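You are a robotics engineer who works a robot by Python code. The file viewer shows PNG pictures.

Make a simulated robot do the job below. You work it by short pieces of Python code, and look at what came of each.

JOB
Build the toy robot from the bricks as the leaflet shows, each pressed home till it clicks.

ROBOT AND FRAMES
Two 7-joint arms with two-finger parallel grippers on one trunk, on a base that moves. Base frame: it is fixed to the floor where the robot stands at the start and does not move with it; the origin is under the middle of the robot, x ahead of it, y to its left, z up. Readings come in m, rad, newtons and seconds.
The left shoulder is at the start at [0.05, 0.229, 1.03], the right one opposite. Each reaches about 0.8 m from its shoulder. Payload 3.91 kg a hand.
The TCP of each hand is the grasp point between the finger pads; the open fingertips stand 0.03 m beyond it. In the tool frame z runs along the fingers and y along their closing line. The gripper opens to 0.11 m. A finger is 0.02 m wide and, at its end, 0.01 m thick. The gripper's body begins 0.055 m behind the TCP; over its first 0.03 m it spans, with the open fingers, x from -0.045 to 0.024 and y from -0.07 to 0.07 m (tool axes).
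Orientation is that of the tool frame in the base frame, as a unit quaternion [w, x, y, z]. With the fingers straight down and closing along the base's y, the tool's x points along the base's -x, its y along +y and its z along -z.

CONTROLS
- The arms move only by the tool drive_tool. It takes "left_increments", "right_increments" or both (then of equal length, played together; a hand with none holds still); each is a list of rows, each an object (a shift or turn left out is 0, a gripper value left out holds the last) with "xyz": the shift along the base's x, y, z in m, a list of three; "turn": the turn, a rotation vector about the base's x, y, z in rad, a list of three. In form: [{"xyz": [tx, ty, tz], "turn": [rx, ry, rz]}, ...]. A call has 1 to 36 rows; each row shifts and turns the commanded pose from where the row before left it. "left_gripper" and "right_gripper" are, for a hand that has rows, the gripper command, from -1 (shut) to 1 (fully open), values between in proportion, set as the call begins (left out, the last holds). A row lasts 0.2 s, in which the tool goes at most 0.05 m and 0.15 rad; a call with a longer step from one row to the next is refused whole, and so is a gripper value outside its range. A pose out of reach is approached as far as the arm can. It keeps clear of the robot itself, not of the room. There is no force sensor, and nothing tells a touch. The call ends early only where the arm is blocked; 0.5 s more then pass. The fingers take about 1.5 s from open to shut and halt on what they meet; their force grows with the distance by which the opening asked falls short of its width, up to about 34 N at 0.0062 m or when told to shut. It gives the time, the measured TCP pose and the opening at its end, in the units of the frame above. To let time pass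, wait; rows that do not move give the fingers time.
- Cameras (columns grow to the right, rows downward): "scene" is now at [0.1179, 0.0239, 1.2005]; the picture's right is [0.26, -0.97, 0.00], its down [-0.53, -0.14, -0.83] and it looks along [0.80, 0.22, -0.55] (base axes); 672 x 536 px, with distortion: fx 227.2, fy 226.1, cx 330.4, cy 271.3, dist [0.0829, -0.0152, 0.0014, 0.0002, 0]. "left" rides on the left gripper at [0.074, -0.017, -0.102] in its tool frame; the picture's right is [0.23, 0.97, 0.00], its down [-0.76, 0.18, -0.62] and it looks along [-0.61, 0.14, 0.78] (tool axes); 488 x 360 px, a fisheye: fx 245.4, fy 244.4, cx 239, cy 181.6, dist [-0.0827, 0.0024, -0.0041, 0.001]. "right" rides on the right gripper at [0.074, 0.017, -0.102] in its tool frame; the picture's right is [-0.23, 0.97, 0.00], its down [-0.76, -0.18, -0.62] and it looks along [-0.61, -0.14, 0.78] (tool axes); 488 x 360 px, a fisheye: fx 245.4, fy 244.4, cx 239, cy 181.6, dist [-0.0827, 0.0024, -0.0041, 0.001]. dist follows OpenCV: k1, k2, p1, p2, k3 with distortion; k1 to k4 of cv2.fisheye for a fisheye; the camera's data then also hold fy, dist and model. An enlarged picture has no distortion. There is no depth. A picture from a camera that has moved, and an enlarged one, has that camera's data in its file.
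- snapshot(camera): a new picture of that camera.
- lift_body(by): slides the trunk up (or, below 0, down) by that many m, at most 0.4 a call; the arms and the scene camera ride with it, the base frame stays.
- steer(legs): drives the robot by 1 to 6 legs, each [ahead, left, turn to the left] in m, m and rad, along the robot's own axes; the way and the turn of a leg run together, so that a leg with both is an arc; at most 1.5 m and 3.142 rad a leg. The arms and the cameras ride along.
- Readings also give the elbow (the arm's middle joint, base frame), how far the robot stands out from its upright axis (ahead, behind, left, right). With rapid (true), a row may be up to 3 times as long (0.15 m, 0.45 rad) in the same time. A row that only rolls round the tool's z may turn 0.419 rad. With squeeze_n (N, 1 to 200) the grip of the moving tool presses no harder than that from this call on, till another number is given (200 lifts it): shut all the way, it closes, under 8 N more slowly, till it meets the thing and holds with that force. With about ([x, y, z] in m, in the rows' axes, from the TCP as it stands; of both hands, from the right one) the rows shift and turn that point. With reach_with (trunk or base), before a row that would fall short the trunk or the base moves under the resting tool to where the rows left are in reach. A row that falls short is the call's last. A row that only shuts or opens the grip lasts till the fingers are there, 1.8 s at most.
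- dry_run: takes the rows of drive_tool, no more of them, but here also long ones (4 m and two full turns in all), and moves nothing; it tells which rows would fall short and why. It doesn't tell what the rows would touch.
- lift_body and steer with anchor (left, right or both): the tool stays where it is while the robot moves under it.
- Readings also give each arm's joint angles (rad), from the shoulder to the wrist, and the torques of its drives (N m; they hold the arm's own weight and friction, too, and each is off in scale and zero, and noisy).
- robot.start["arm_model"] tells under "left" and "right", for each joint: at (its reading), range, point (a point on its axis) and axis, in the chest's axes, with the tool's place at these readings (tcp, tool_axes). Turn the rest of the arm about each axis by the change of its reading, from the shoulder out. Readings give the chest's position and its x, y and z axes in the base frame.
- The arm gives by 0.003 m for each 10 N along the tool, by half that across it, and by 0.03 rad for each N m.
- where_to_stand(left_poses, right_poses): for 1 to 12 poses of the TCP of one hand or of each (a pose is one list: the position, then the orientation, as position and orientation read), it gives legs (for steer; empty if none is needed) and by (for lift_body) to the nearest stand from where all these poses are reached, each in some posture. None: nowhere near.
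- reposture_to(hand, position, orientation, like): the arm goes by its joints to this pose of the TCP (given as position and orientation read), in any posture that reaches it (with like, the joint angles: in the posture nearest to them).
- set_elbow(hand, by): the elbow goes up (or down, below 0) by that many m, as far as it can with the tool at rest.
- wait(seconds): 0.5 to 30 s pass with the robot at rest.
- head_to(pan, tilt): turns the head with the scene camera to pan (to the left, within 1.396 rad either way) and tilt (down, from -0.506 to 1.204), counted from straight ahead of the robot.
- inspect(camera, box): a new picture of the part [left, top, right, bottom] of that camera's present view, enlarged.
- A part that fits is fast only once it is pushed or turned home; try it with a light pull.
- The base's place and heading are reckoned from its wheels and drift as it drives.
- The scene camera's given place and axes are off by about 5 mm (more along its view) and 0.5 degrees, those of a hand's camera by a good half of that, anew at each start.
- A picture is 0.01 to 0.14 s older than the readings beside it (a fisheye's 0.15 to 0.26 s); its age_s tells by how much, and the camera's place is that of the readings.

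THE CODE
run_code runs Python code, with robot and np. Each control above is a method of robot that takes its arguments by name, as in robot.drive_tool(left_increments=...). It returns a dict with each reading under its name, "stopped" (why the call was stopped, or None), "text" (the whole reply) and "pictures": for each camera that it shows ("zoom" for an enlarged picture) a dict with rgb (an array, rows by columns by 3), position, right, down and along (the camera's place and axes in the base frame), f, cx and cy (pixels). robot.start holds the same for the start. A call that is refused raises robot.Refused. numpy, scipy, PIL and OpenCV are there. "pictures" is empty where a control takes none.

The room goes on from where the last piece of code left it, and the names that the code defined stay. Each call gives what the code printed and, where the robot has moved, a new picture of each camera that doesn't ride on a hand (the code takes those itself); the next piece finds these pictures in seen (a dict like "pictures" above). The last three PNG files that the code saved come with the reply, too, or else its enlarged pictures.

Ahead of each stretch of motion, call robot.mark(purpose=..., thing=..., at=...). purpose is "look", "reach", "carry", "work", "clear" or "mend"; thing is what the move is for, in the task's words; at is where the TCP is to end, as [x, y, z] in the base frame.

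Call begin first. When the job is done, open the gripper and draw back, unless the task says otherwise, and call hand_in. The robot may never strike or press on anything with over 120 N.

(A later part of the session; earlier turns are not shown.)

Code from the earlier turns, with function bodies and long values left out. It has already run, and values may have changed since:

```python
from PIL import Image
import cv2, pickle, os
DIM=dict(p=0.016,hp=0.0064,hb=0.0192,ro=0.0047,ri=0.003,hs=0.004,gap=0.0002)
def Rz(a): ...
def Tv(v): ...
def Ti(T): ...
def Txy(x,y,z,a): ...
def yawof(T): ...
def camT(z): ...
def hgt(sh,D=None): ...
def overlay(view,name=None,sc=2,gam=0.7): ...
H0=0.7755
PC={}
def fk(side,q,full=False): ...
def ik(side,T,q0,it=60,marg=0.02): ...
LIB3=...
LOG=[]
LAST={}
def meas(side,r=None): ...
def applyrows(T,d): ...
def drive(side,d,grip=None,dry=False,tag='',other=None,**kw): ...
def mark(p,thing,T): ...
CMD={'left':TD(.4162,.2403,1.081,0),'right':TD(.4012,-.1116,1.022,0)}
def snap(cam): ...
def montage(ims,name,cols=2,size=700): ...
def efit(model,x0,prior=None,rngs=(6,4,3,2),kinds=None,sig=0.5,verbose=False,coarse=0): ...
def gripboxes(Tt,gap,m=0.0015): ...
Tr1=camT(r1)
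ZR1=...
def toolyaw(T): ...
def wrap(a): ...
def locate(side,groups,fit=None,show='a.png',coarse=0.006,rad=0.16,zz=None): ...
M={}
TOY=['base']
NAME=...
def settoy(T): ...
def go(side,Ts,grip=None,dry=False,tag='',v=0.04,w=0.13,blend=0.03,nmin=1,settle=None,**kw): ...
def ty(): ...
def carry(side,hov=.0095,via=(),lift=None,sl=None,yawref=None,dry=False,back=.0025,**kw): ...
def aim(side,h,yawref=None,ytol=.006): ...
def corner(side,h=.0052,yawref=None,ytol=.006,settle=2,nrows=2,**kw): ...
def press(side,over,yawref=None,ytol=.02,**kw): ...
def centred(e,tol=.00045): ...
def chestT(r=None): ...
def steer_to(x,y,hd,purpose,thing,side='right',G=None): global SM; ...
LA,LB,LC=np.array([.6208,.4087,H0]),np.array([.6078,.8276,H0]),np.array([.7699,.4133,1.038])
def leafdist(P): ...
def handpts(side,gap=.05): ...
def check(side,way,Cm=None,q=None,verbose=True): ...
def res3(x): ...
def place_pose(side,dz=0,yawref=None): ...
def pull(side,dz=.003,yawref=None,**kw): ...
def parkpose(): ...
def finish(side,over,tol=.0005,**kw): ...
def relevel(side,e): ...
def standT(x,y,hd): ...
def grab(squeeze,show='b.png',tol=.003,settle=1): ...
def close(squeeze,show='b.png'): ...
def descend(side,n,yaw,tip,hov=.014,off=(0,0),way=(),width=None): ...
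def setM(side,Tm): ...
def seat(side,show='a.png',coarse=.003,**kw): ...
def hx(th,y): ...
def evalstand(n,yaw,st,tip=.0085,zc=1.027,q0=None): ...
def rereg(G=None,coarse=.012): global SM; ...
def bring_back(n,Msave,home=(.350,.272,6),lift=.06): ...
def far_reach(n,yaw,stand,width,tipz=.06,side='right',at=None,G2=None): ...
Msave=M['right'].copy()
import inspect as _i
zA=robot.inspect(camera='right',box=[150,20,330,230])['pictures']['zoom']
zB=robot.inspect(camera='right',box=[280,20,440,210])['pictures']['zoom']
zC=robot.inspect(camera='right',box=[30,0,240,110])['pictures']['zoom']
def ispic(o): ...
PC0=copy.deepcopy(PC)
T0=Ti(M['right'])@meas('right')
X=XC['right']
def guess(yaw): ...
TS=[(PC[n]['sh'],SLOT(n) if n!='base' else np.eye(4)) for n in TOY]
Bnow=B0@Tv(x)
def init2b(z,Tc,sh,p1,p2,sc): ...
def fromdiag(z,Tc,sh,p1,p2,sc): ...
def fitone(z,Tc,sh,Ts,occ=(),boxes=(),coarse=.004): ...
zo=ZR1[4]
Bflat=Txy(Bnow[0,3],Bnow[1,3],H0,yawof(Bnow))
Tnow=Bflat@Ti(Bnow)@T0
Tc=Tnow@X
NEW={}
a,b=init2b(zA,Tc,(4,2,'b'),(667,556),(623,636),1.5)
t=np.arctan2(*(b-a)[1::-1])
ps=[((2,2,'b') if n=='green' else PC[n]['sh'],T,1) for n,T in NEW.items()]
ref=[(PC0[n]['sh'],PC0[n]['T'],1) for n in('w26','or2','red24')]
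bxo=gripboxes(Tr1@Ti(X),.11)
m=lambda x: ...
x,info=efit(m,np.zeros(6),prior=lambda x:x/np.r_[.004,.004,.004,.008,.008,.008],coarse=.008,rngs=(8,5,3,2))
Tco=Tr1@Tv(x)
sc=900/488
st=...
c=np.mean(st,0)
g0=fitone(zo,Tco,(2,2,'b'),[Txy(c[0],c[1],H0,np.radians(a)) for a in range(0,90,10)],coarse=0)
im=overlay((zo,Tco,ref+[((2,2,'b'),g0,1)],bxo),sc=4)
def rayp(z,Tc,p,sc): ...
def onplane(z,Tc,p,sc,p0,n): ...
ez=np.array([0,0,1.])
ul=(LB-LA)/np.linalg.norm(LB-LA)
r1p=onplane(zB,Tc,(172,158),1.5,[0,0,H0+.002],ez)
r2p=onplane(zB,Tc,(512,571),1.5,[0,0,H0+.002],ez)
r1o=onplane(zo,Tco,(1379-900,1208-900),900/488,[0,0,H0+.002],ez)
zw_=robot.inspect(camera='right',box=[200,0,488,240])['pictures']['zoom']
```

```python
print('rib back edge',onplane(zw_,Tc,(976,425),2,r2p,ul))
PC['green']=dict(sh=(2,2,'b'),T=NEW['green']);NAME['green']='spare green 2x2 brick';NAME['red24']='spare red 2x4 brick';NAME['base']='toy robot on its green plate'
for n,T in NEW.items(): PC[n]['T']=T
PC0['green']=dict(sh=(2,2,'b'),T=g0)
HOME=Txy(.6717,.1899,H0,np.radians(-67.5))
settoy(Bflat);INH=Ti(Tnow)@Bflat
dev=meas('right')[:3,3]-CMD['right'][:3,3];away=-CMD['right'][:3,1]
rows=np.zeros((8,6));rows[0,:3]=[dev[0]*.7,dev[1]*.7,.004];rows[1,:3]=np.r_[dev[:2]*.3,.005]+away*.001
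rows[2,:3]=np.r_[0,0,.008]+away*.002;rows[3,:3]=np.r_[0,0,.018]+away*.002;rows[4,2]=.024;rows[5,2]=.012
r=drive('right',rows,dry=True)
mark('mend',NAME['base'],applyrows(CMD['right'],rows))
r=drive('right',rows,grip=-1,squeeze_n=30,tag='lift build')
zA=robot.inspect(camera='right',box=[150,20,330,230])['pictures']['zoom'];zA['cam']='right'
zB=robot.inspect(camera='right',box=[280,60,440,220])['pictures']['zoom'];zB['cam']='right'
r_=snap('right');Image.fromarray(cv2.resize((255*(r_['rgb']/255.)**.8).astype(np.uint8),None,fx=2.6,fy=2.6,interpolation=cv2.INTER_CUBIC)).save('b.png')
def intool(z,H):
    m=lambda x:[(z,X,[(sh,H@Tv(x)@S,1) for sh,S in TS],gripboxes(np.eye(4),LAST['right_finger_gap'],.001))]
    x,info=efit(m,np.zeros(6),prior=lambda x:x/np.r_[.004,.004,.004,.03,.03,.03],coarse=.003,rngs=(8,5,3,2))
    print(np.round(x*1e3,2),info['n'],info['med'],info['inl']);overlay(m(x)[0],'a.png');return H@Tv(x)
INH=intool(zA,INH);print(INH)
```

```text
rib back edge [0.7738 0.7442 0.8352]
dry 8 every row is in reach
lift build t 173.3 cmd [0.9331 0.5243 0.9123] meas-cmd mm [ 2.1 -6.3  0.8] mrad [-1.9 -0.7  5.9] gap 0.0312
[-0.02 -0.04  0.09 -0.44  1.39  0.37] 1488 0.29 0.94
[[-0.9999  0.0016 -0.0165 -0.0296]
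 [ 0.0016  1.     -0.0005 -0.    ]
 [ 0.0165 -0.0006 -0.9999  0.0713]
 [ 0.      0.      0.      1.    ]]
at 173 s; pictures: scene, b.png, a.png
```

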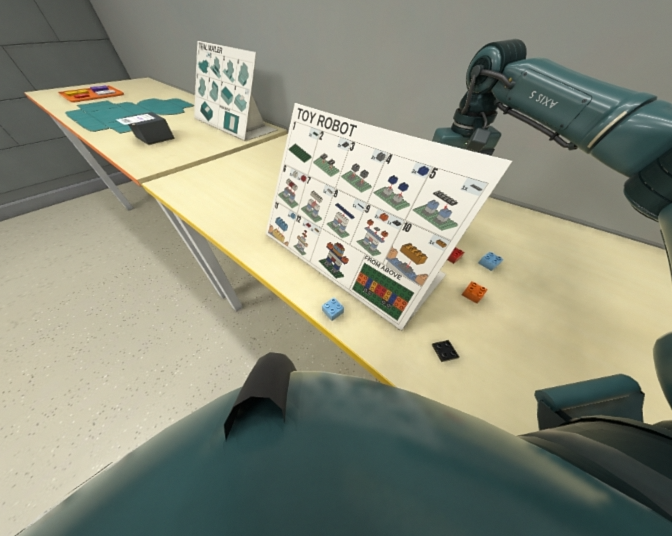

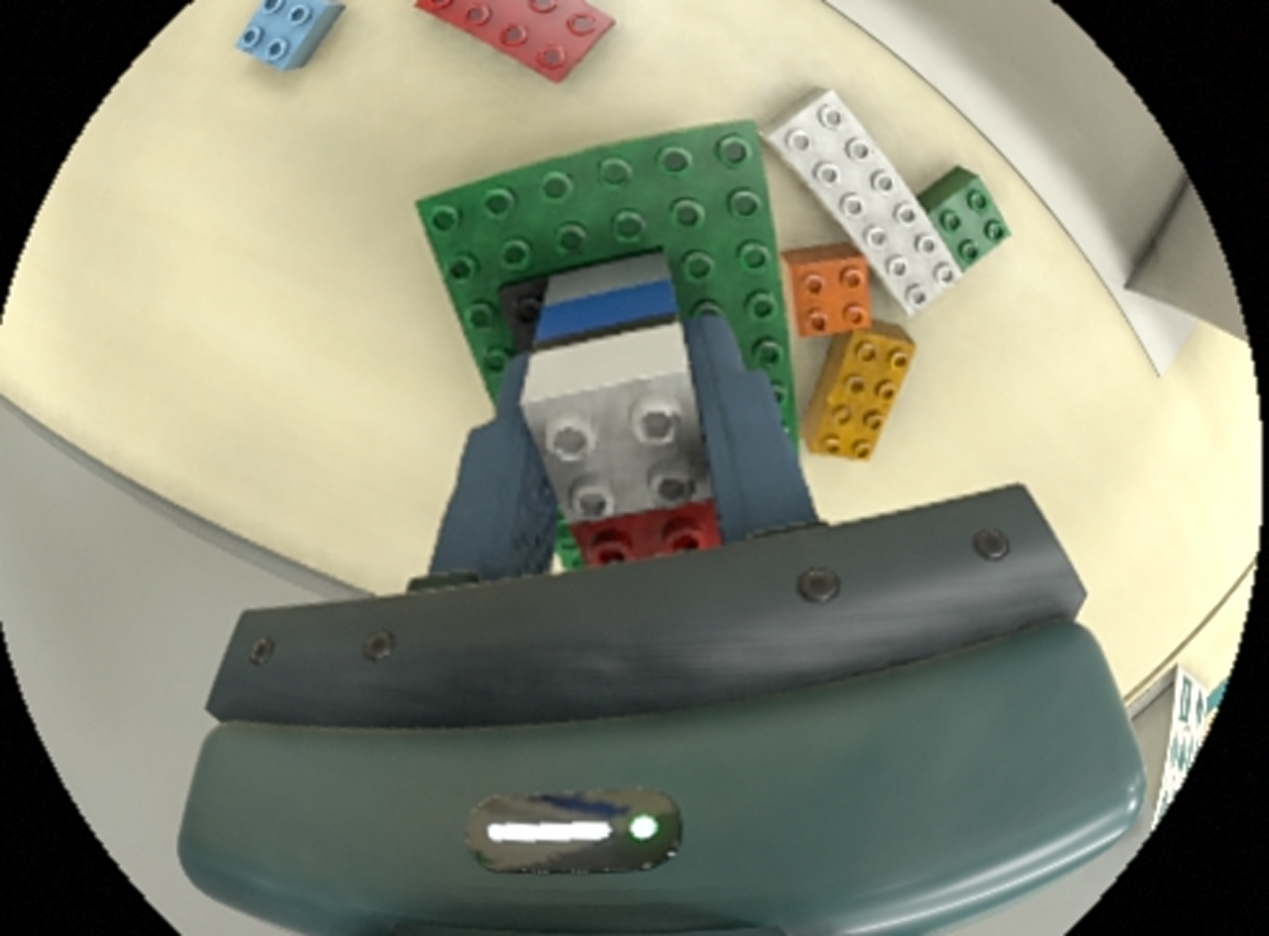

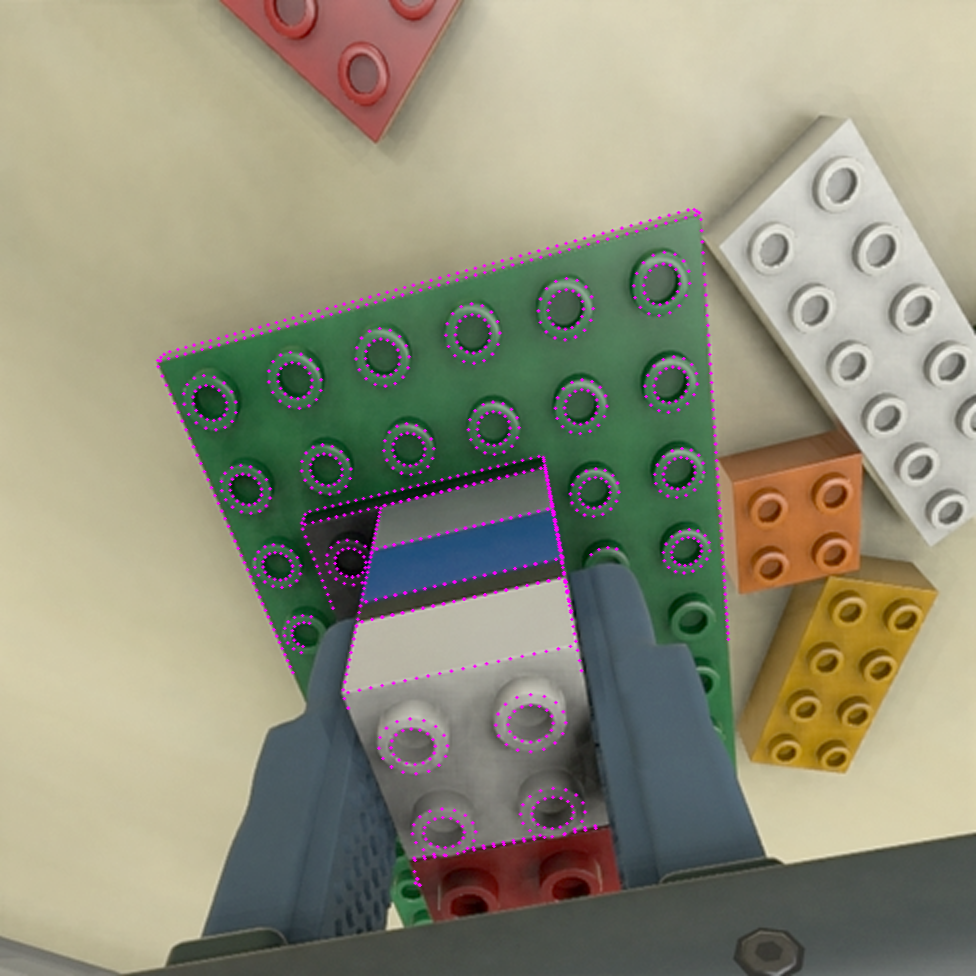

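```python
def resync(s):
    m=meas(s);CMD[s][:2,3]=m[:2,3];a=wrap(toolyaw(m)-toolyaw(CMD[s]));CMD[s][:3,:3]=Rz(a)@CMD[s][:3,:3]
print('left meas-cmd',(meas('left')[:3,3]-CMD['left'][:3,3])*1e3,wrap(toolyaw(meas('left'))-toolyaw(CMD['left'])))
for t in LOG[-8:]: print(t[0],t[1]['time_s'],t[1]['stopped'],[np.round((np.array(t[1][s+'_position'])-t[2][s][:3,3])*1e3,1) for s in('left','right')],t[1]['right_finger_gap'],t[1]['right_joint torques'])
resync('right');resync('left')
for n in TOY: PC[n]['held']=True
PC['redpl']['held']=True
Tm,zz=locate('right',[['w26','green','or1','yel'],['red24','lb1']],fit=['w26','green','or1','yel','red24','lb1'],rad=.25)
print(M['right'],Msave)
z2=robot.inspect(camera='right',box=[0,0,250,260])['pictures']['zoom'];Image.fromarray(cv2.resize(z2['rgb'],None,fx=2,fy=2)).save('b.png')
z3=robot.inspect(camera='right',box=[260,80,488,300])['pictures']['zoom'];Image.fromarray(cv2.resize(z3['rgb'],None,fx=2,fy=2)).save('c.png')
```

```text
left meas-cmd [ 0.2013 -1.396  -1.1622] -0.0008477464579872418
press 162.1 None [array([-1.8, -1.2, -1.4]), array([-2. , -1.5,  5.4])] 0.0305 [7.04, -0.4, 1.65, 0.0, -0.24, -0.42, 0.09]
pull 163.0 None [array([-1.5, -0.9, -0.8]), array([-1.7, -1.2, -1.8])] 0.0305 [10.94, 0.57, 6.22, -0.35, -0.01, 0.02, 0.09]
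set down 163.5 None [array([-1.6, -1. , -0.9]), array([-1.7, -1.3, -1.7])] 0.0305 [11.05, 0.27, 5.44, -0.32, 0.12, 0.02, 0.1]
open 164.0 None [array([-1.6, -0.9, -1.1]), array([-1.7, -1.3, -1.6])] 0.0404 [11.0, 0.14, 5.79, -0.19, 0.03, -0.03, 0.12]
stretch 166.9 None [array([-0.2, -0.8, -1.4]), array([-3.1, -3.6,  3.2])] 0.0315 [10.22, 0.06, 3.29, 0.05, -0.06, 0.26, 0.02]
steer 170.6 None [array([-434.3,   36.4,   -1.3]), array([ -7.2, 589.2,   1.7])] 0.0314 [11.23, 0.1, 4.46, 0.97, 0.27, -0.4, 0.11]
hover w26 171.4 None [array([ 0.2, -2. , -1.5]), array([ 3.2, -5.7,  8.7])] 0.0318 [6.61, 0.21, 1.77, 0.57, 0.19, 0.17, 0.18]
lift build 173.3 None [array([ 0.2, -1.4, -1.2]), array([ 2.1, -6.3,  0.8])] 0.0312 [14.24, -0.5, 6.31, 0.65, 0.06, -0.08, 0.11]
locate: map-pred mm [-0.28 -0.83  1.39] mrad [ 2.9 -5.3  1.2] sd [0.15 0.16 0.09 1.19 1.14 0.28] 2506 0.26 0.96 tips above table 103.5
[[ 1.      0.0055  0.     -0.0057]
 [-0.0055  1.      0.      0.0028]
 [ 0.      0.      1.      0.0033]
 [ 0.      0.      0.      1.    ]] [[ 1.      0.0054  0.     -0.006 ]
 [-0.0054  1.      0.      0.0019]
 [ 0.      0.      1.      0.0047]
 [ 0.      0.      0.      1.    ]]
at 173 s; pictures: a.png, b.png, c.png
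```

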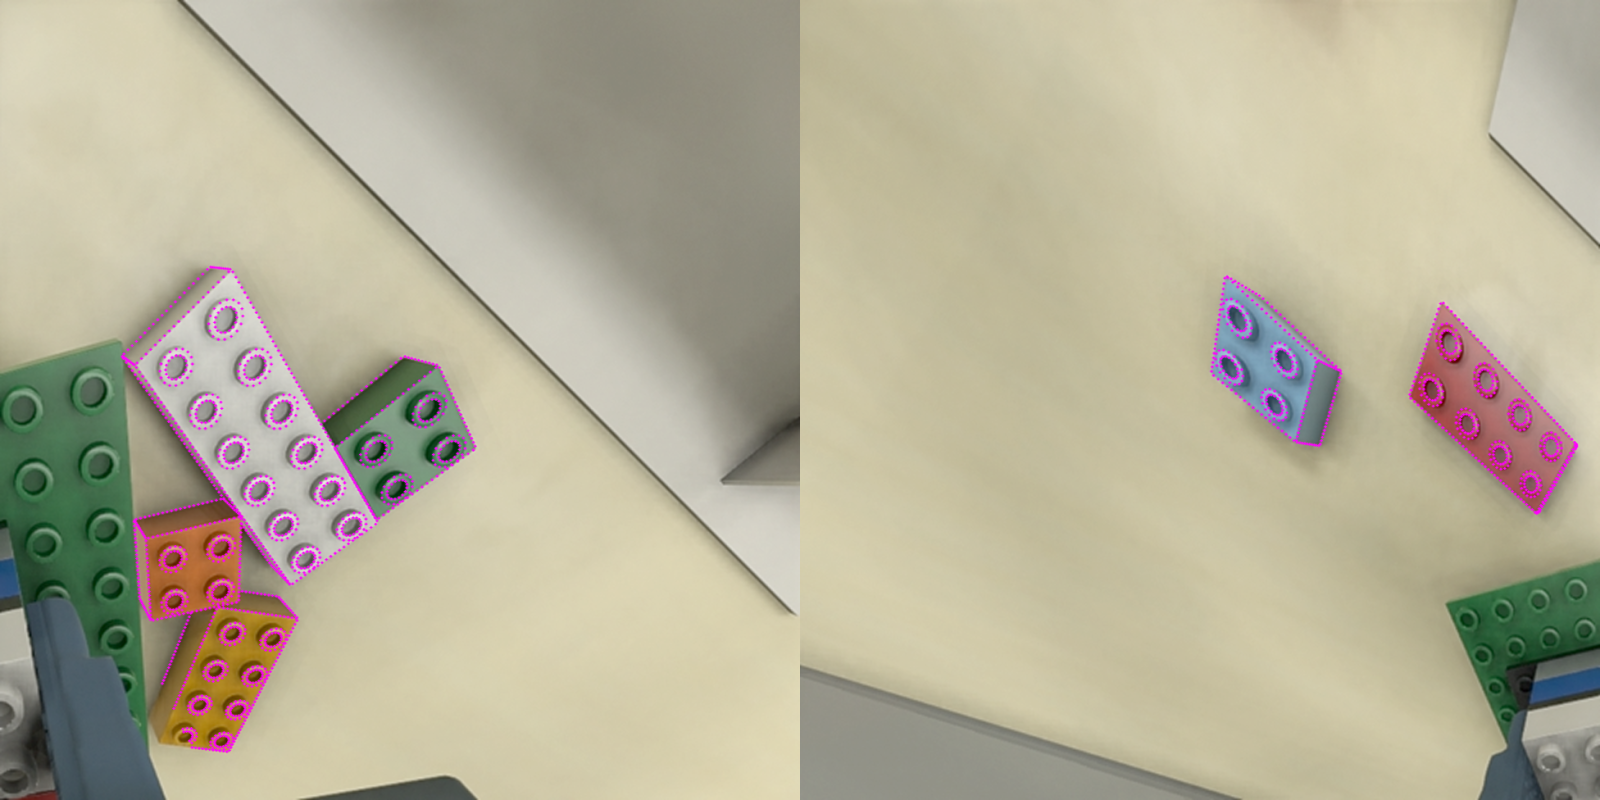

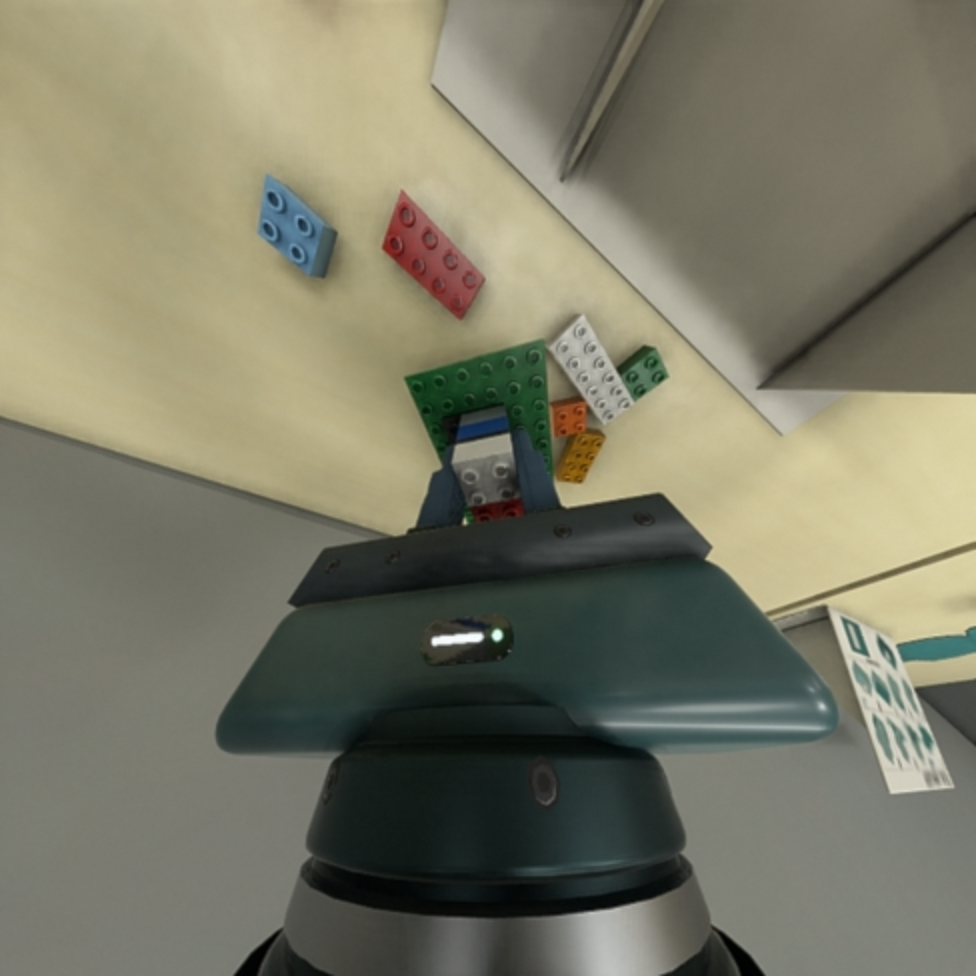

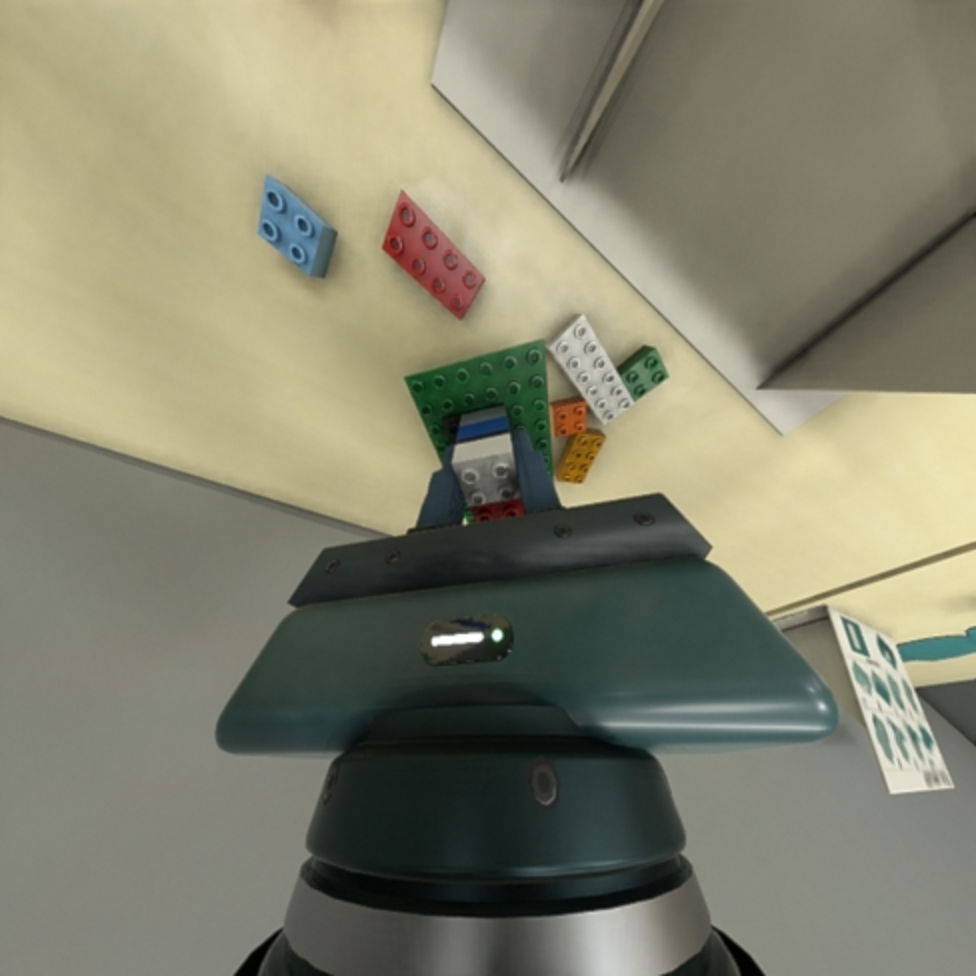

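```python
M['right']=Msave.copy()
steer_to(.350,.272,6,'mend',NAME['base'])
print([np.round((meas(s)[:3,3]-CMD[s][:3,3])*1e3,1) for s in CMD])
vs=rereg([['k22'],['or2'],['b210']])
montage([overlay(v) for v in vs],'a.png',cols=3,size=600)
s=snap('scene');Image.fromarray(cv2.resize(s['rgb'],None,fx=2,fy=2,interpolation=cv2.INTER_CUBIC)).save('b.png')
r_=snap('right');Image.fromarray(cv2.resize((255*(r_['rgb']/255.)**.8).astype(np.uint8),None,fx=2.6,fy=2.6,interpolation=cv2.INTER_CUBIC)).save('c.png')
```

```text
steer t 175.8 leg [ 0.0369 -0.0311] -0.863492089317627 chest [0.3457, 0.2712, 1.0319] 5.85425986563173 stopped None
[array([ 0.4, -0. , -0.9]), array([-0.9,  0. , -0.7])]
scenereg [-1.27  0.48 -0.02] [ 5.1  2.8 -0.6] 1735 0.24 0.96
  map shift at table [-2.4  2.4  0. ] -0.6
at 176 s; pictures: scene, a.png, b.png, c.png
```

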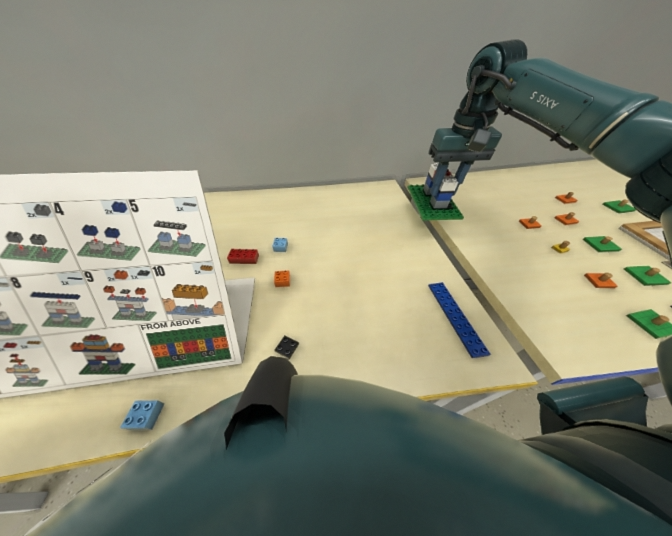

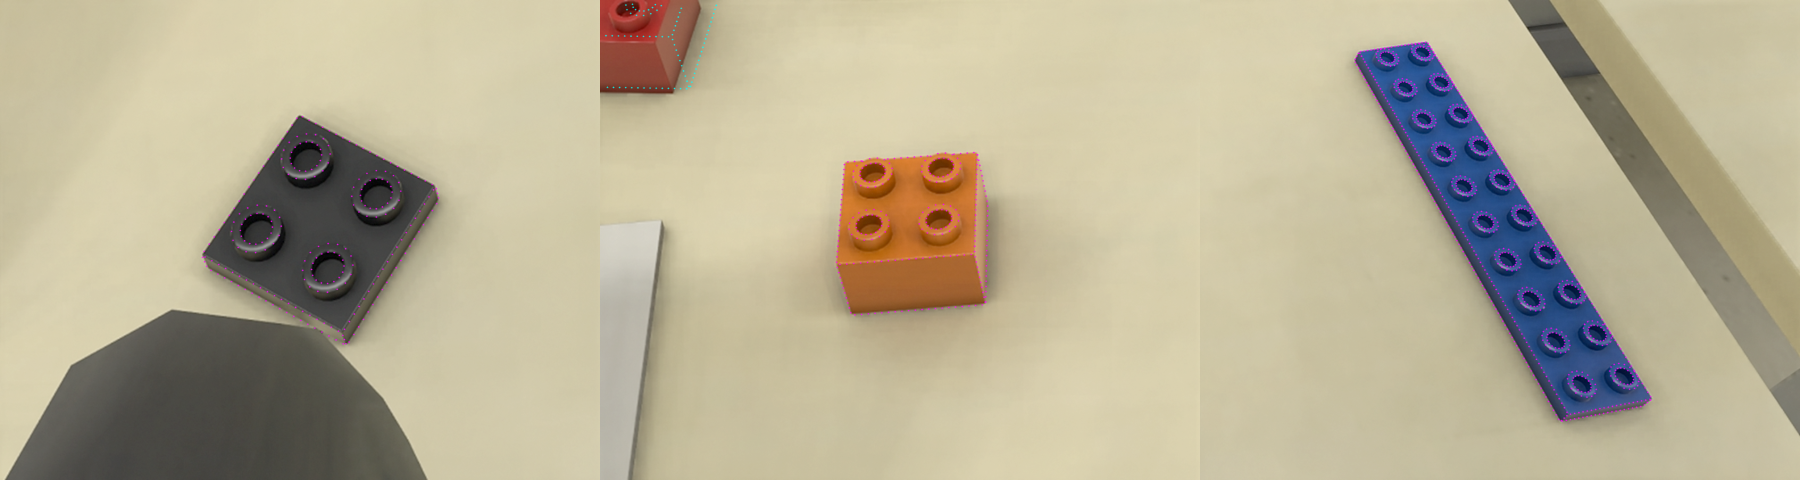

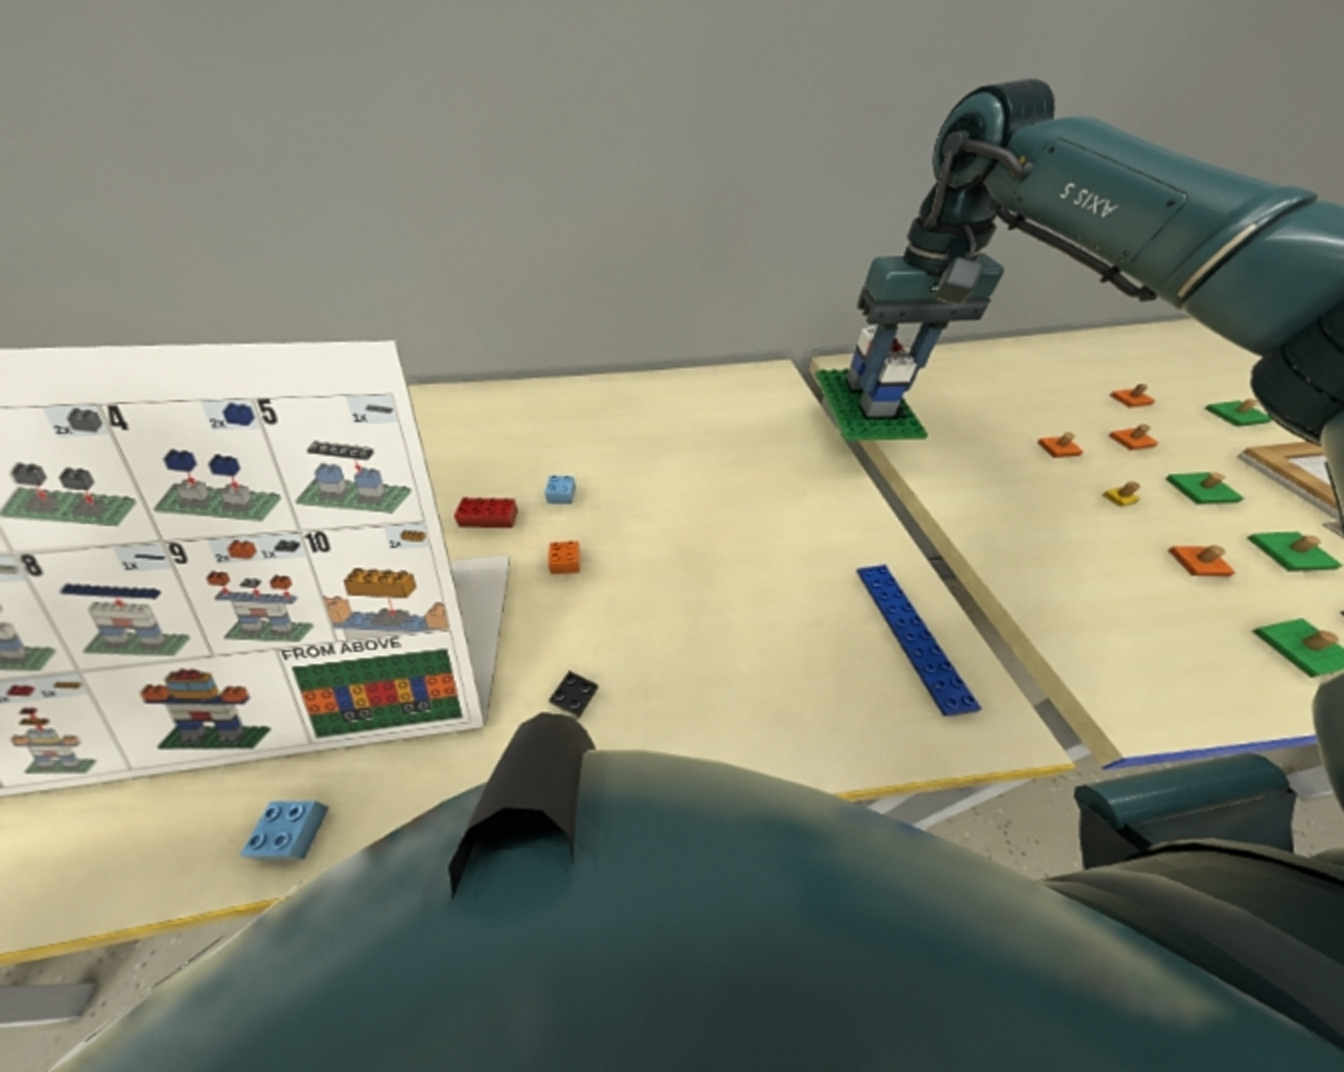

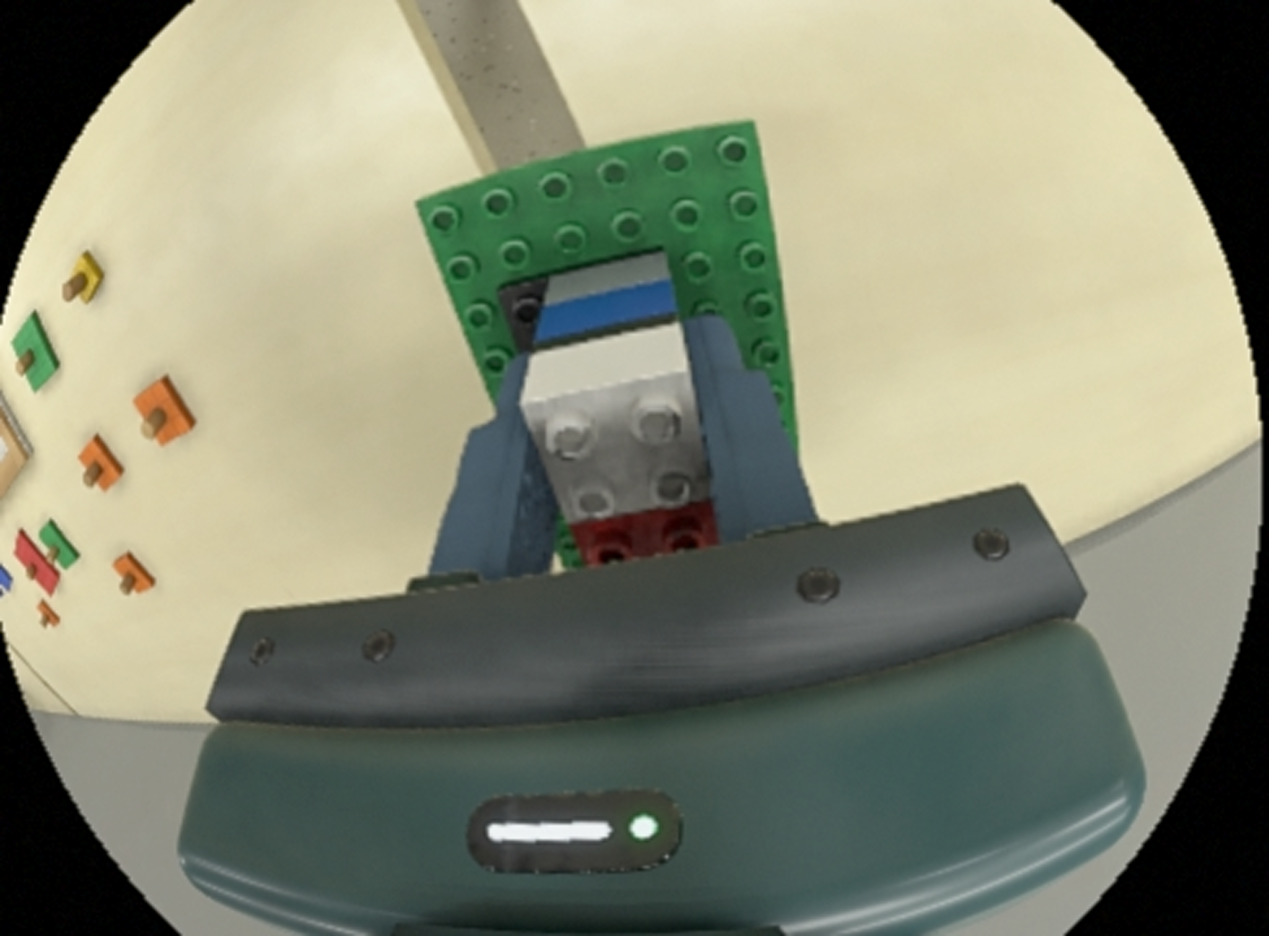

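```python
fs=sorted(f for f in os.listdir('pics') if f.endswith('.png'));print(fs[-60:])
```

```text
['550_zoom.png', '553_zoom.png', '554_zoom.png', '555_scene.png', '557_zoom.png', '559_zoom.png', '562_scene.png', '563_zoom.png', '564_zoom.png', '565_zoom.png', '566_zoom.png', '567_zoom.png', '570_zoom.png', '571_zoom.png', '572_zoom.png', '573_scene.png', '575_zoom.png', '576_zoom.png', '578_zoom.png', '579_zoom.png', '581_zoom.png', '582_zoom.png', '583_scene.png', '588_scene.png', '589_zoom.png', '590_zoom.png', '591_zoom.png', '592_zoom.png', '593_zoom.png', '594_zoom.png', '596_scene.png', '597_zoom.png', '598_zoom.png', '599_zoom.png', '600_zoom.png', '603_zoom.png', '604_zoom.png', '605_scene.png', '606_scene.png', '607_right.png', '608_left.png', '609_zoom.png', '610_zoom.png', '611_zoom.png', '612_zoom.png', '615_zoom.png', '616_zoom.png', '617_right.png', '618_scene.png', '619_zoom.png', '620_zoom.png', '621_zoom.png', '622_zoom.png', '624_scene.png', '625_zoom.png', '626_zoom.png', '627_zoom.png', '628_scene.png', '629_right.png', '630_scene.png']
at 176 s; pictures: none, as the robot has not moved
```

```python
ld=lambda f:np.array(Image.open('pics/'+f).convert('RGB'))
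montage([ld(f) for f in ['583_scene.png','588_scene.png','596_scene.png','630_scene.png']],'a.png',cols=2,size=900)
montage([ld(f) for f in ['589_zoom.png','590_zoom.png','591_zoom.png','592_zoom.png','593_zoom.png','594_zoom.png','597_zoom.png','598_zoom.png','599_zoom.png','600_zoom.png','603_zoom.png','604_zoom.png']],'b.png',cols=4,size=450)
z4=robot.inspect(camera='scene',box=[380,150,490,240])['pictures']['zoom']
z5=robot.inspect(camera='scene',box=[420,230,600,420])['pictures']['zoom']
z6=robot.inspect(camera='right',box=[130,0,260,90])['pictures']['zoom']
l_=snap('left')
montage([z4['rgb'],z5['rgb'],z6['rgb'],l_['rgb']],'c.png',cols=2,size=900)
```

```text
at 176 s; pictures: a.png, b.png, c.png
```

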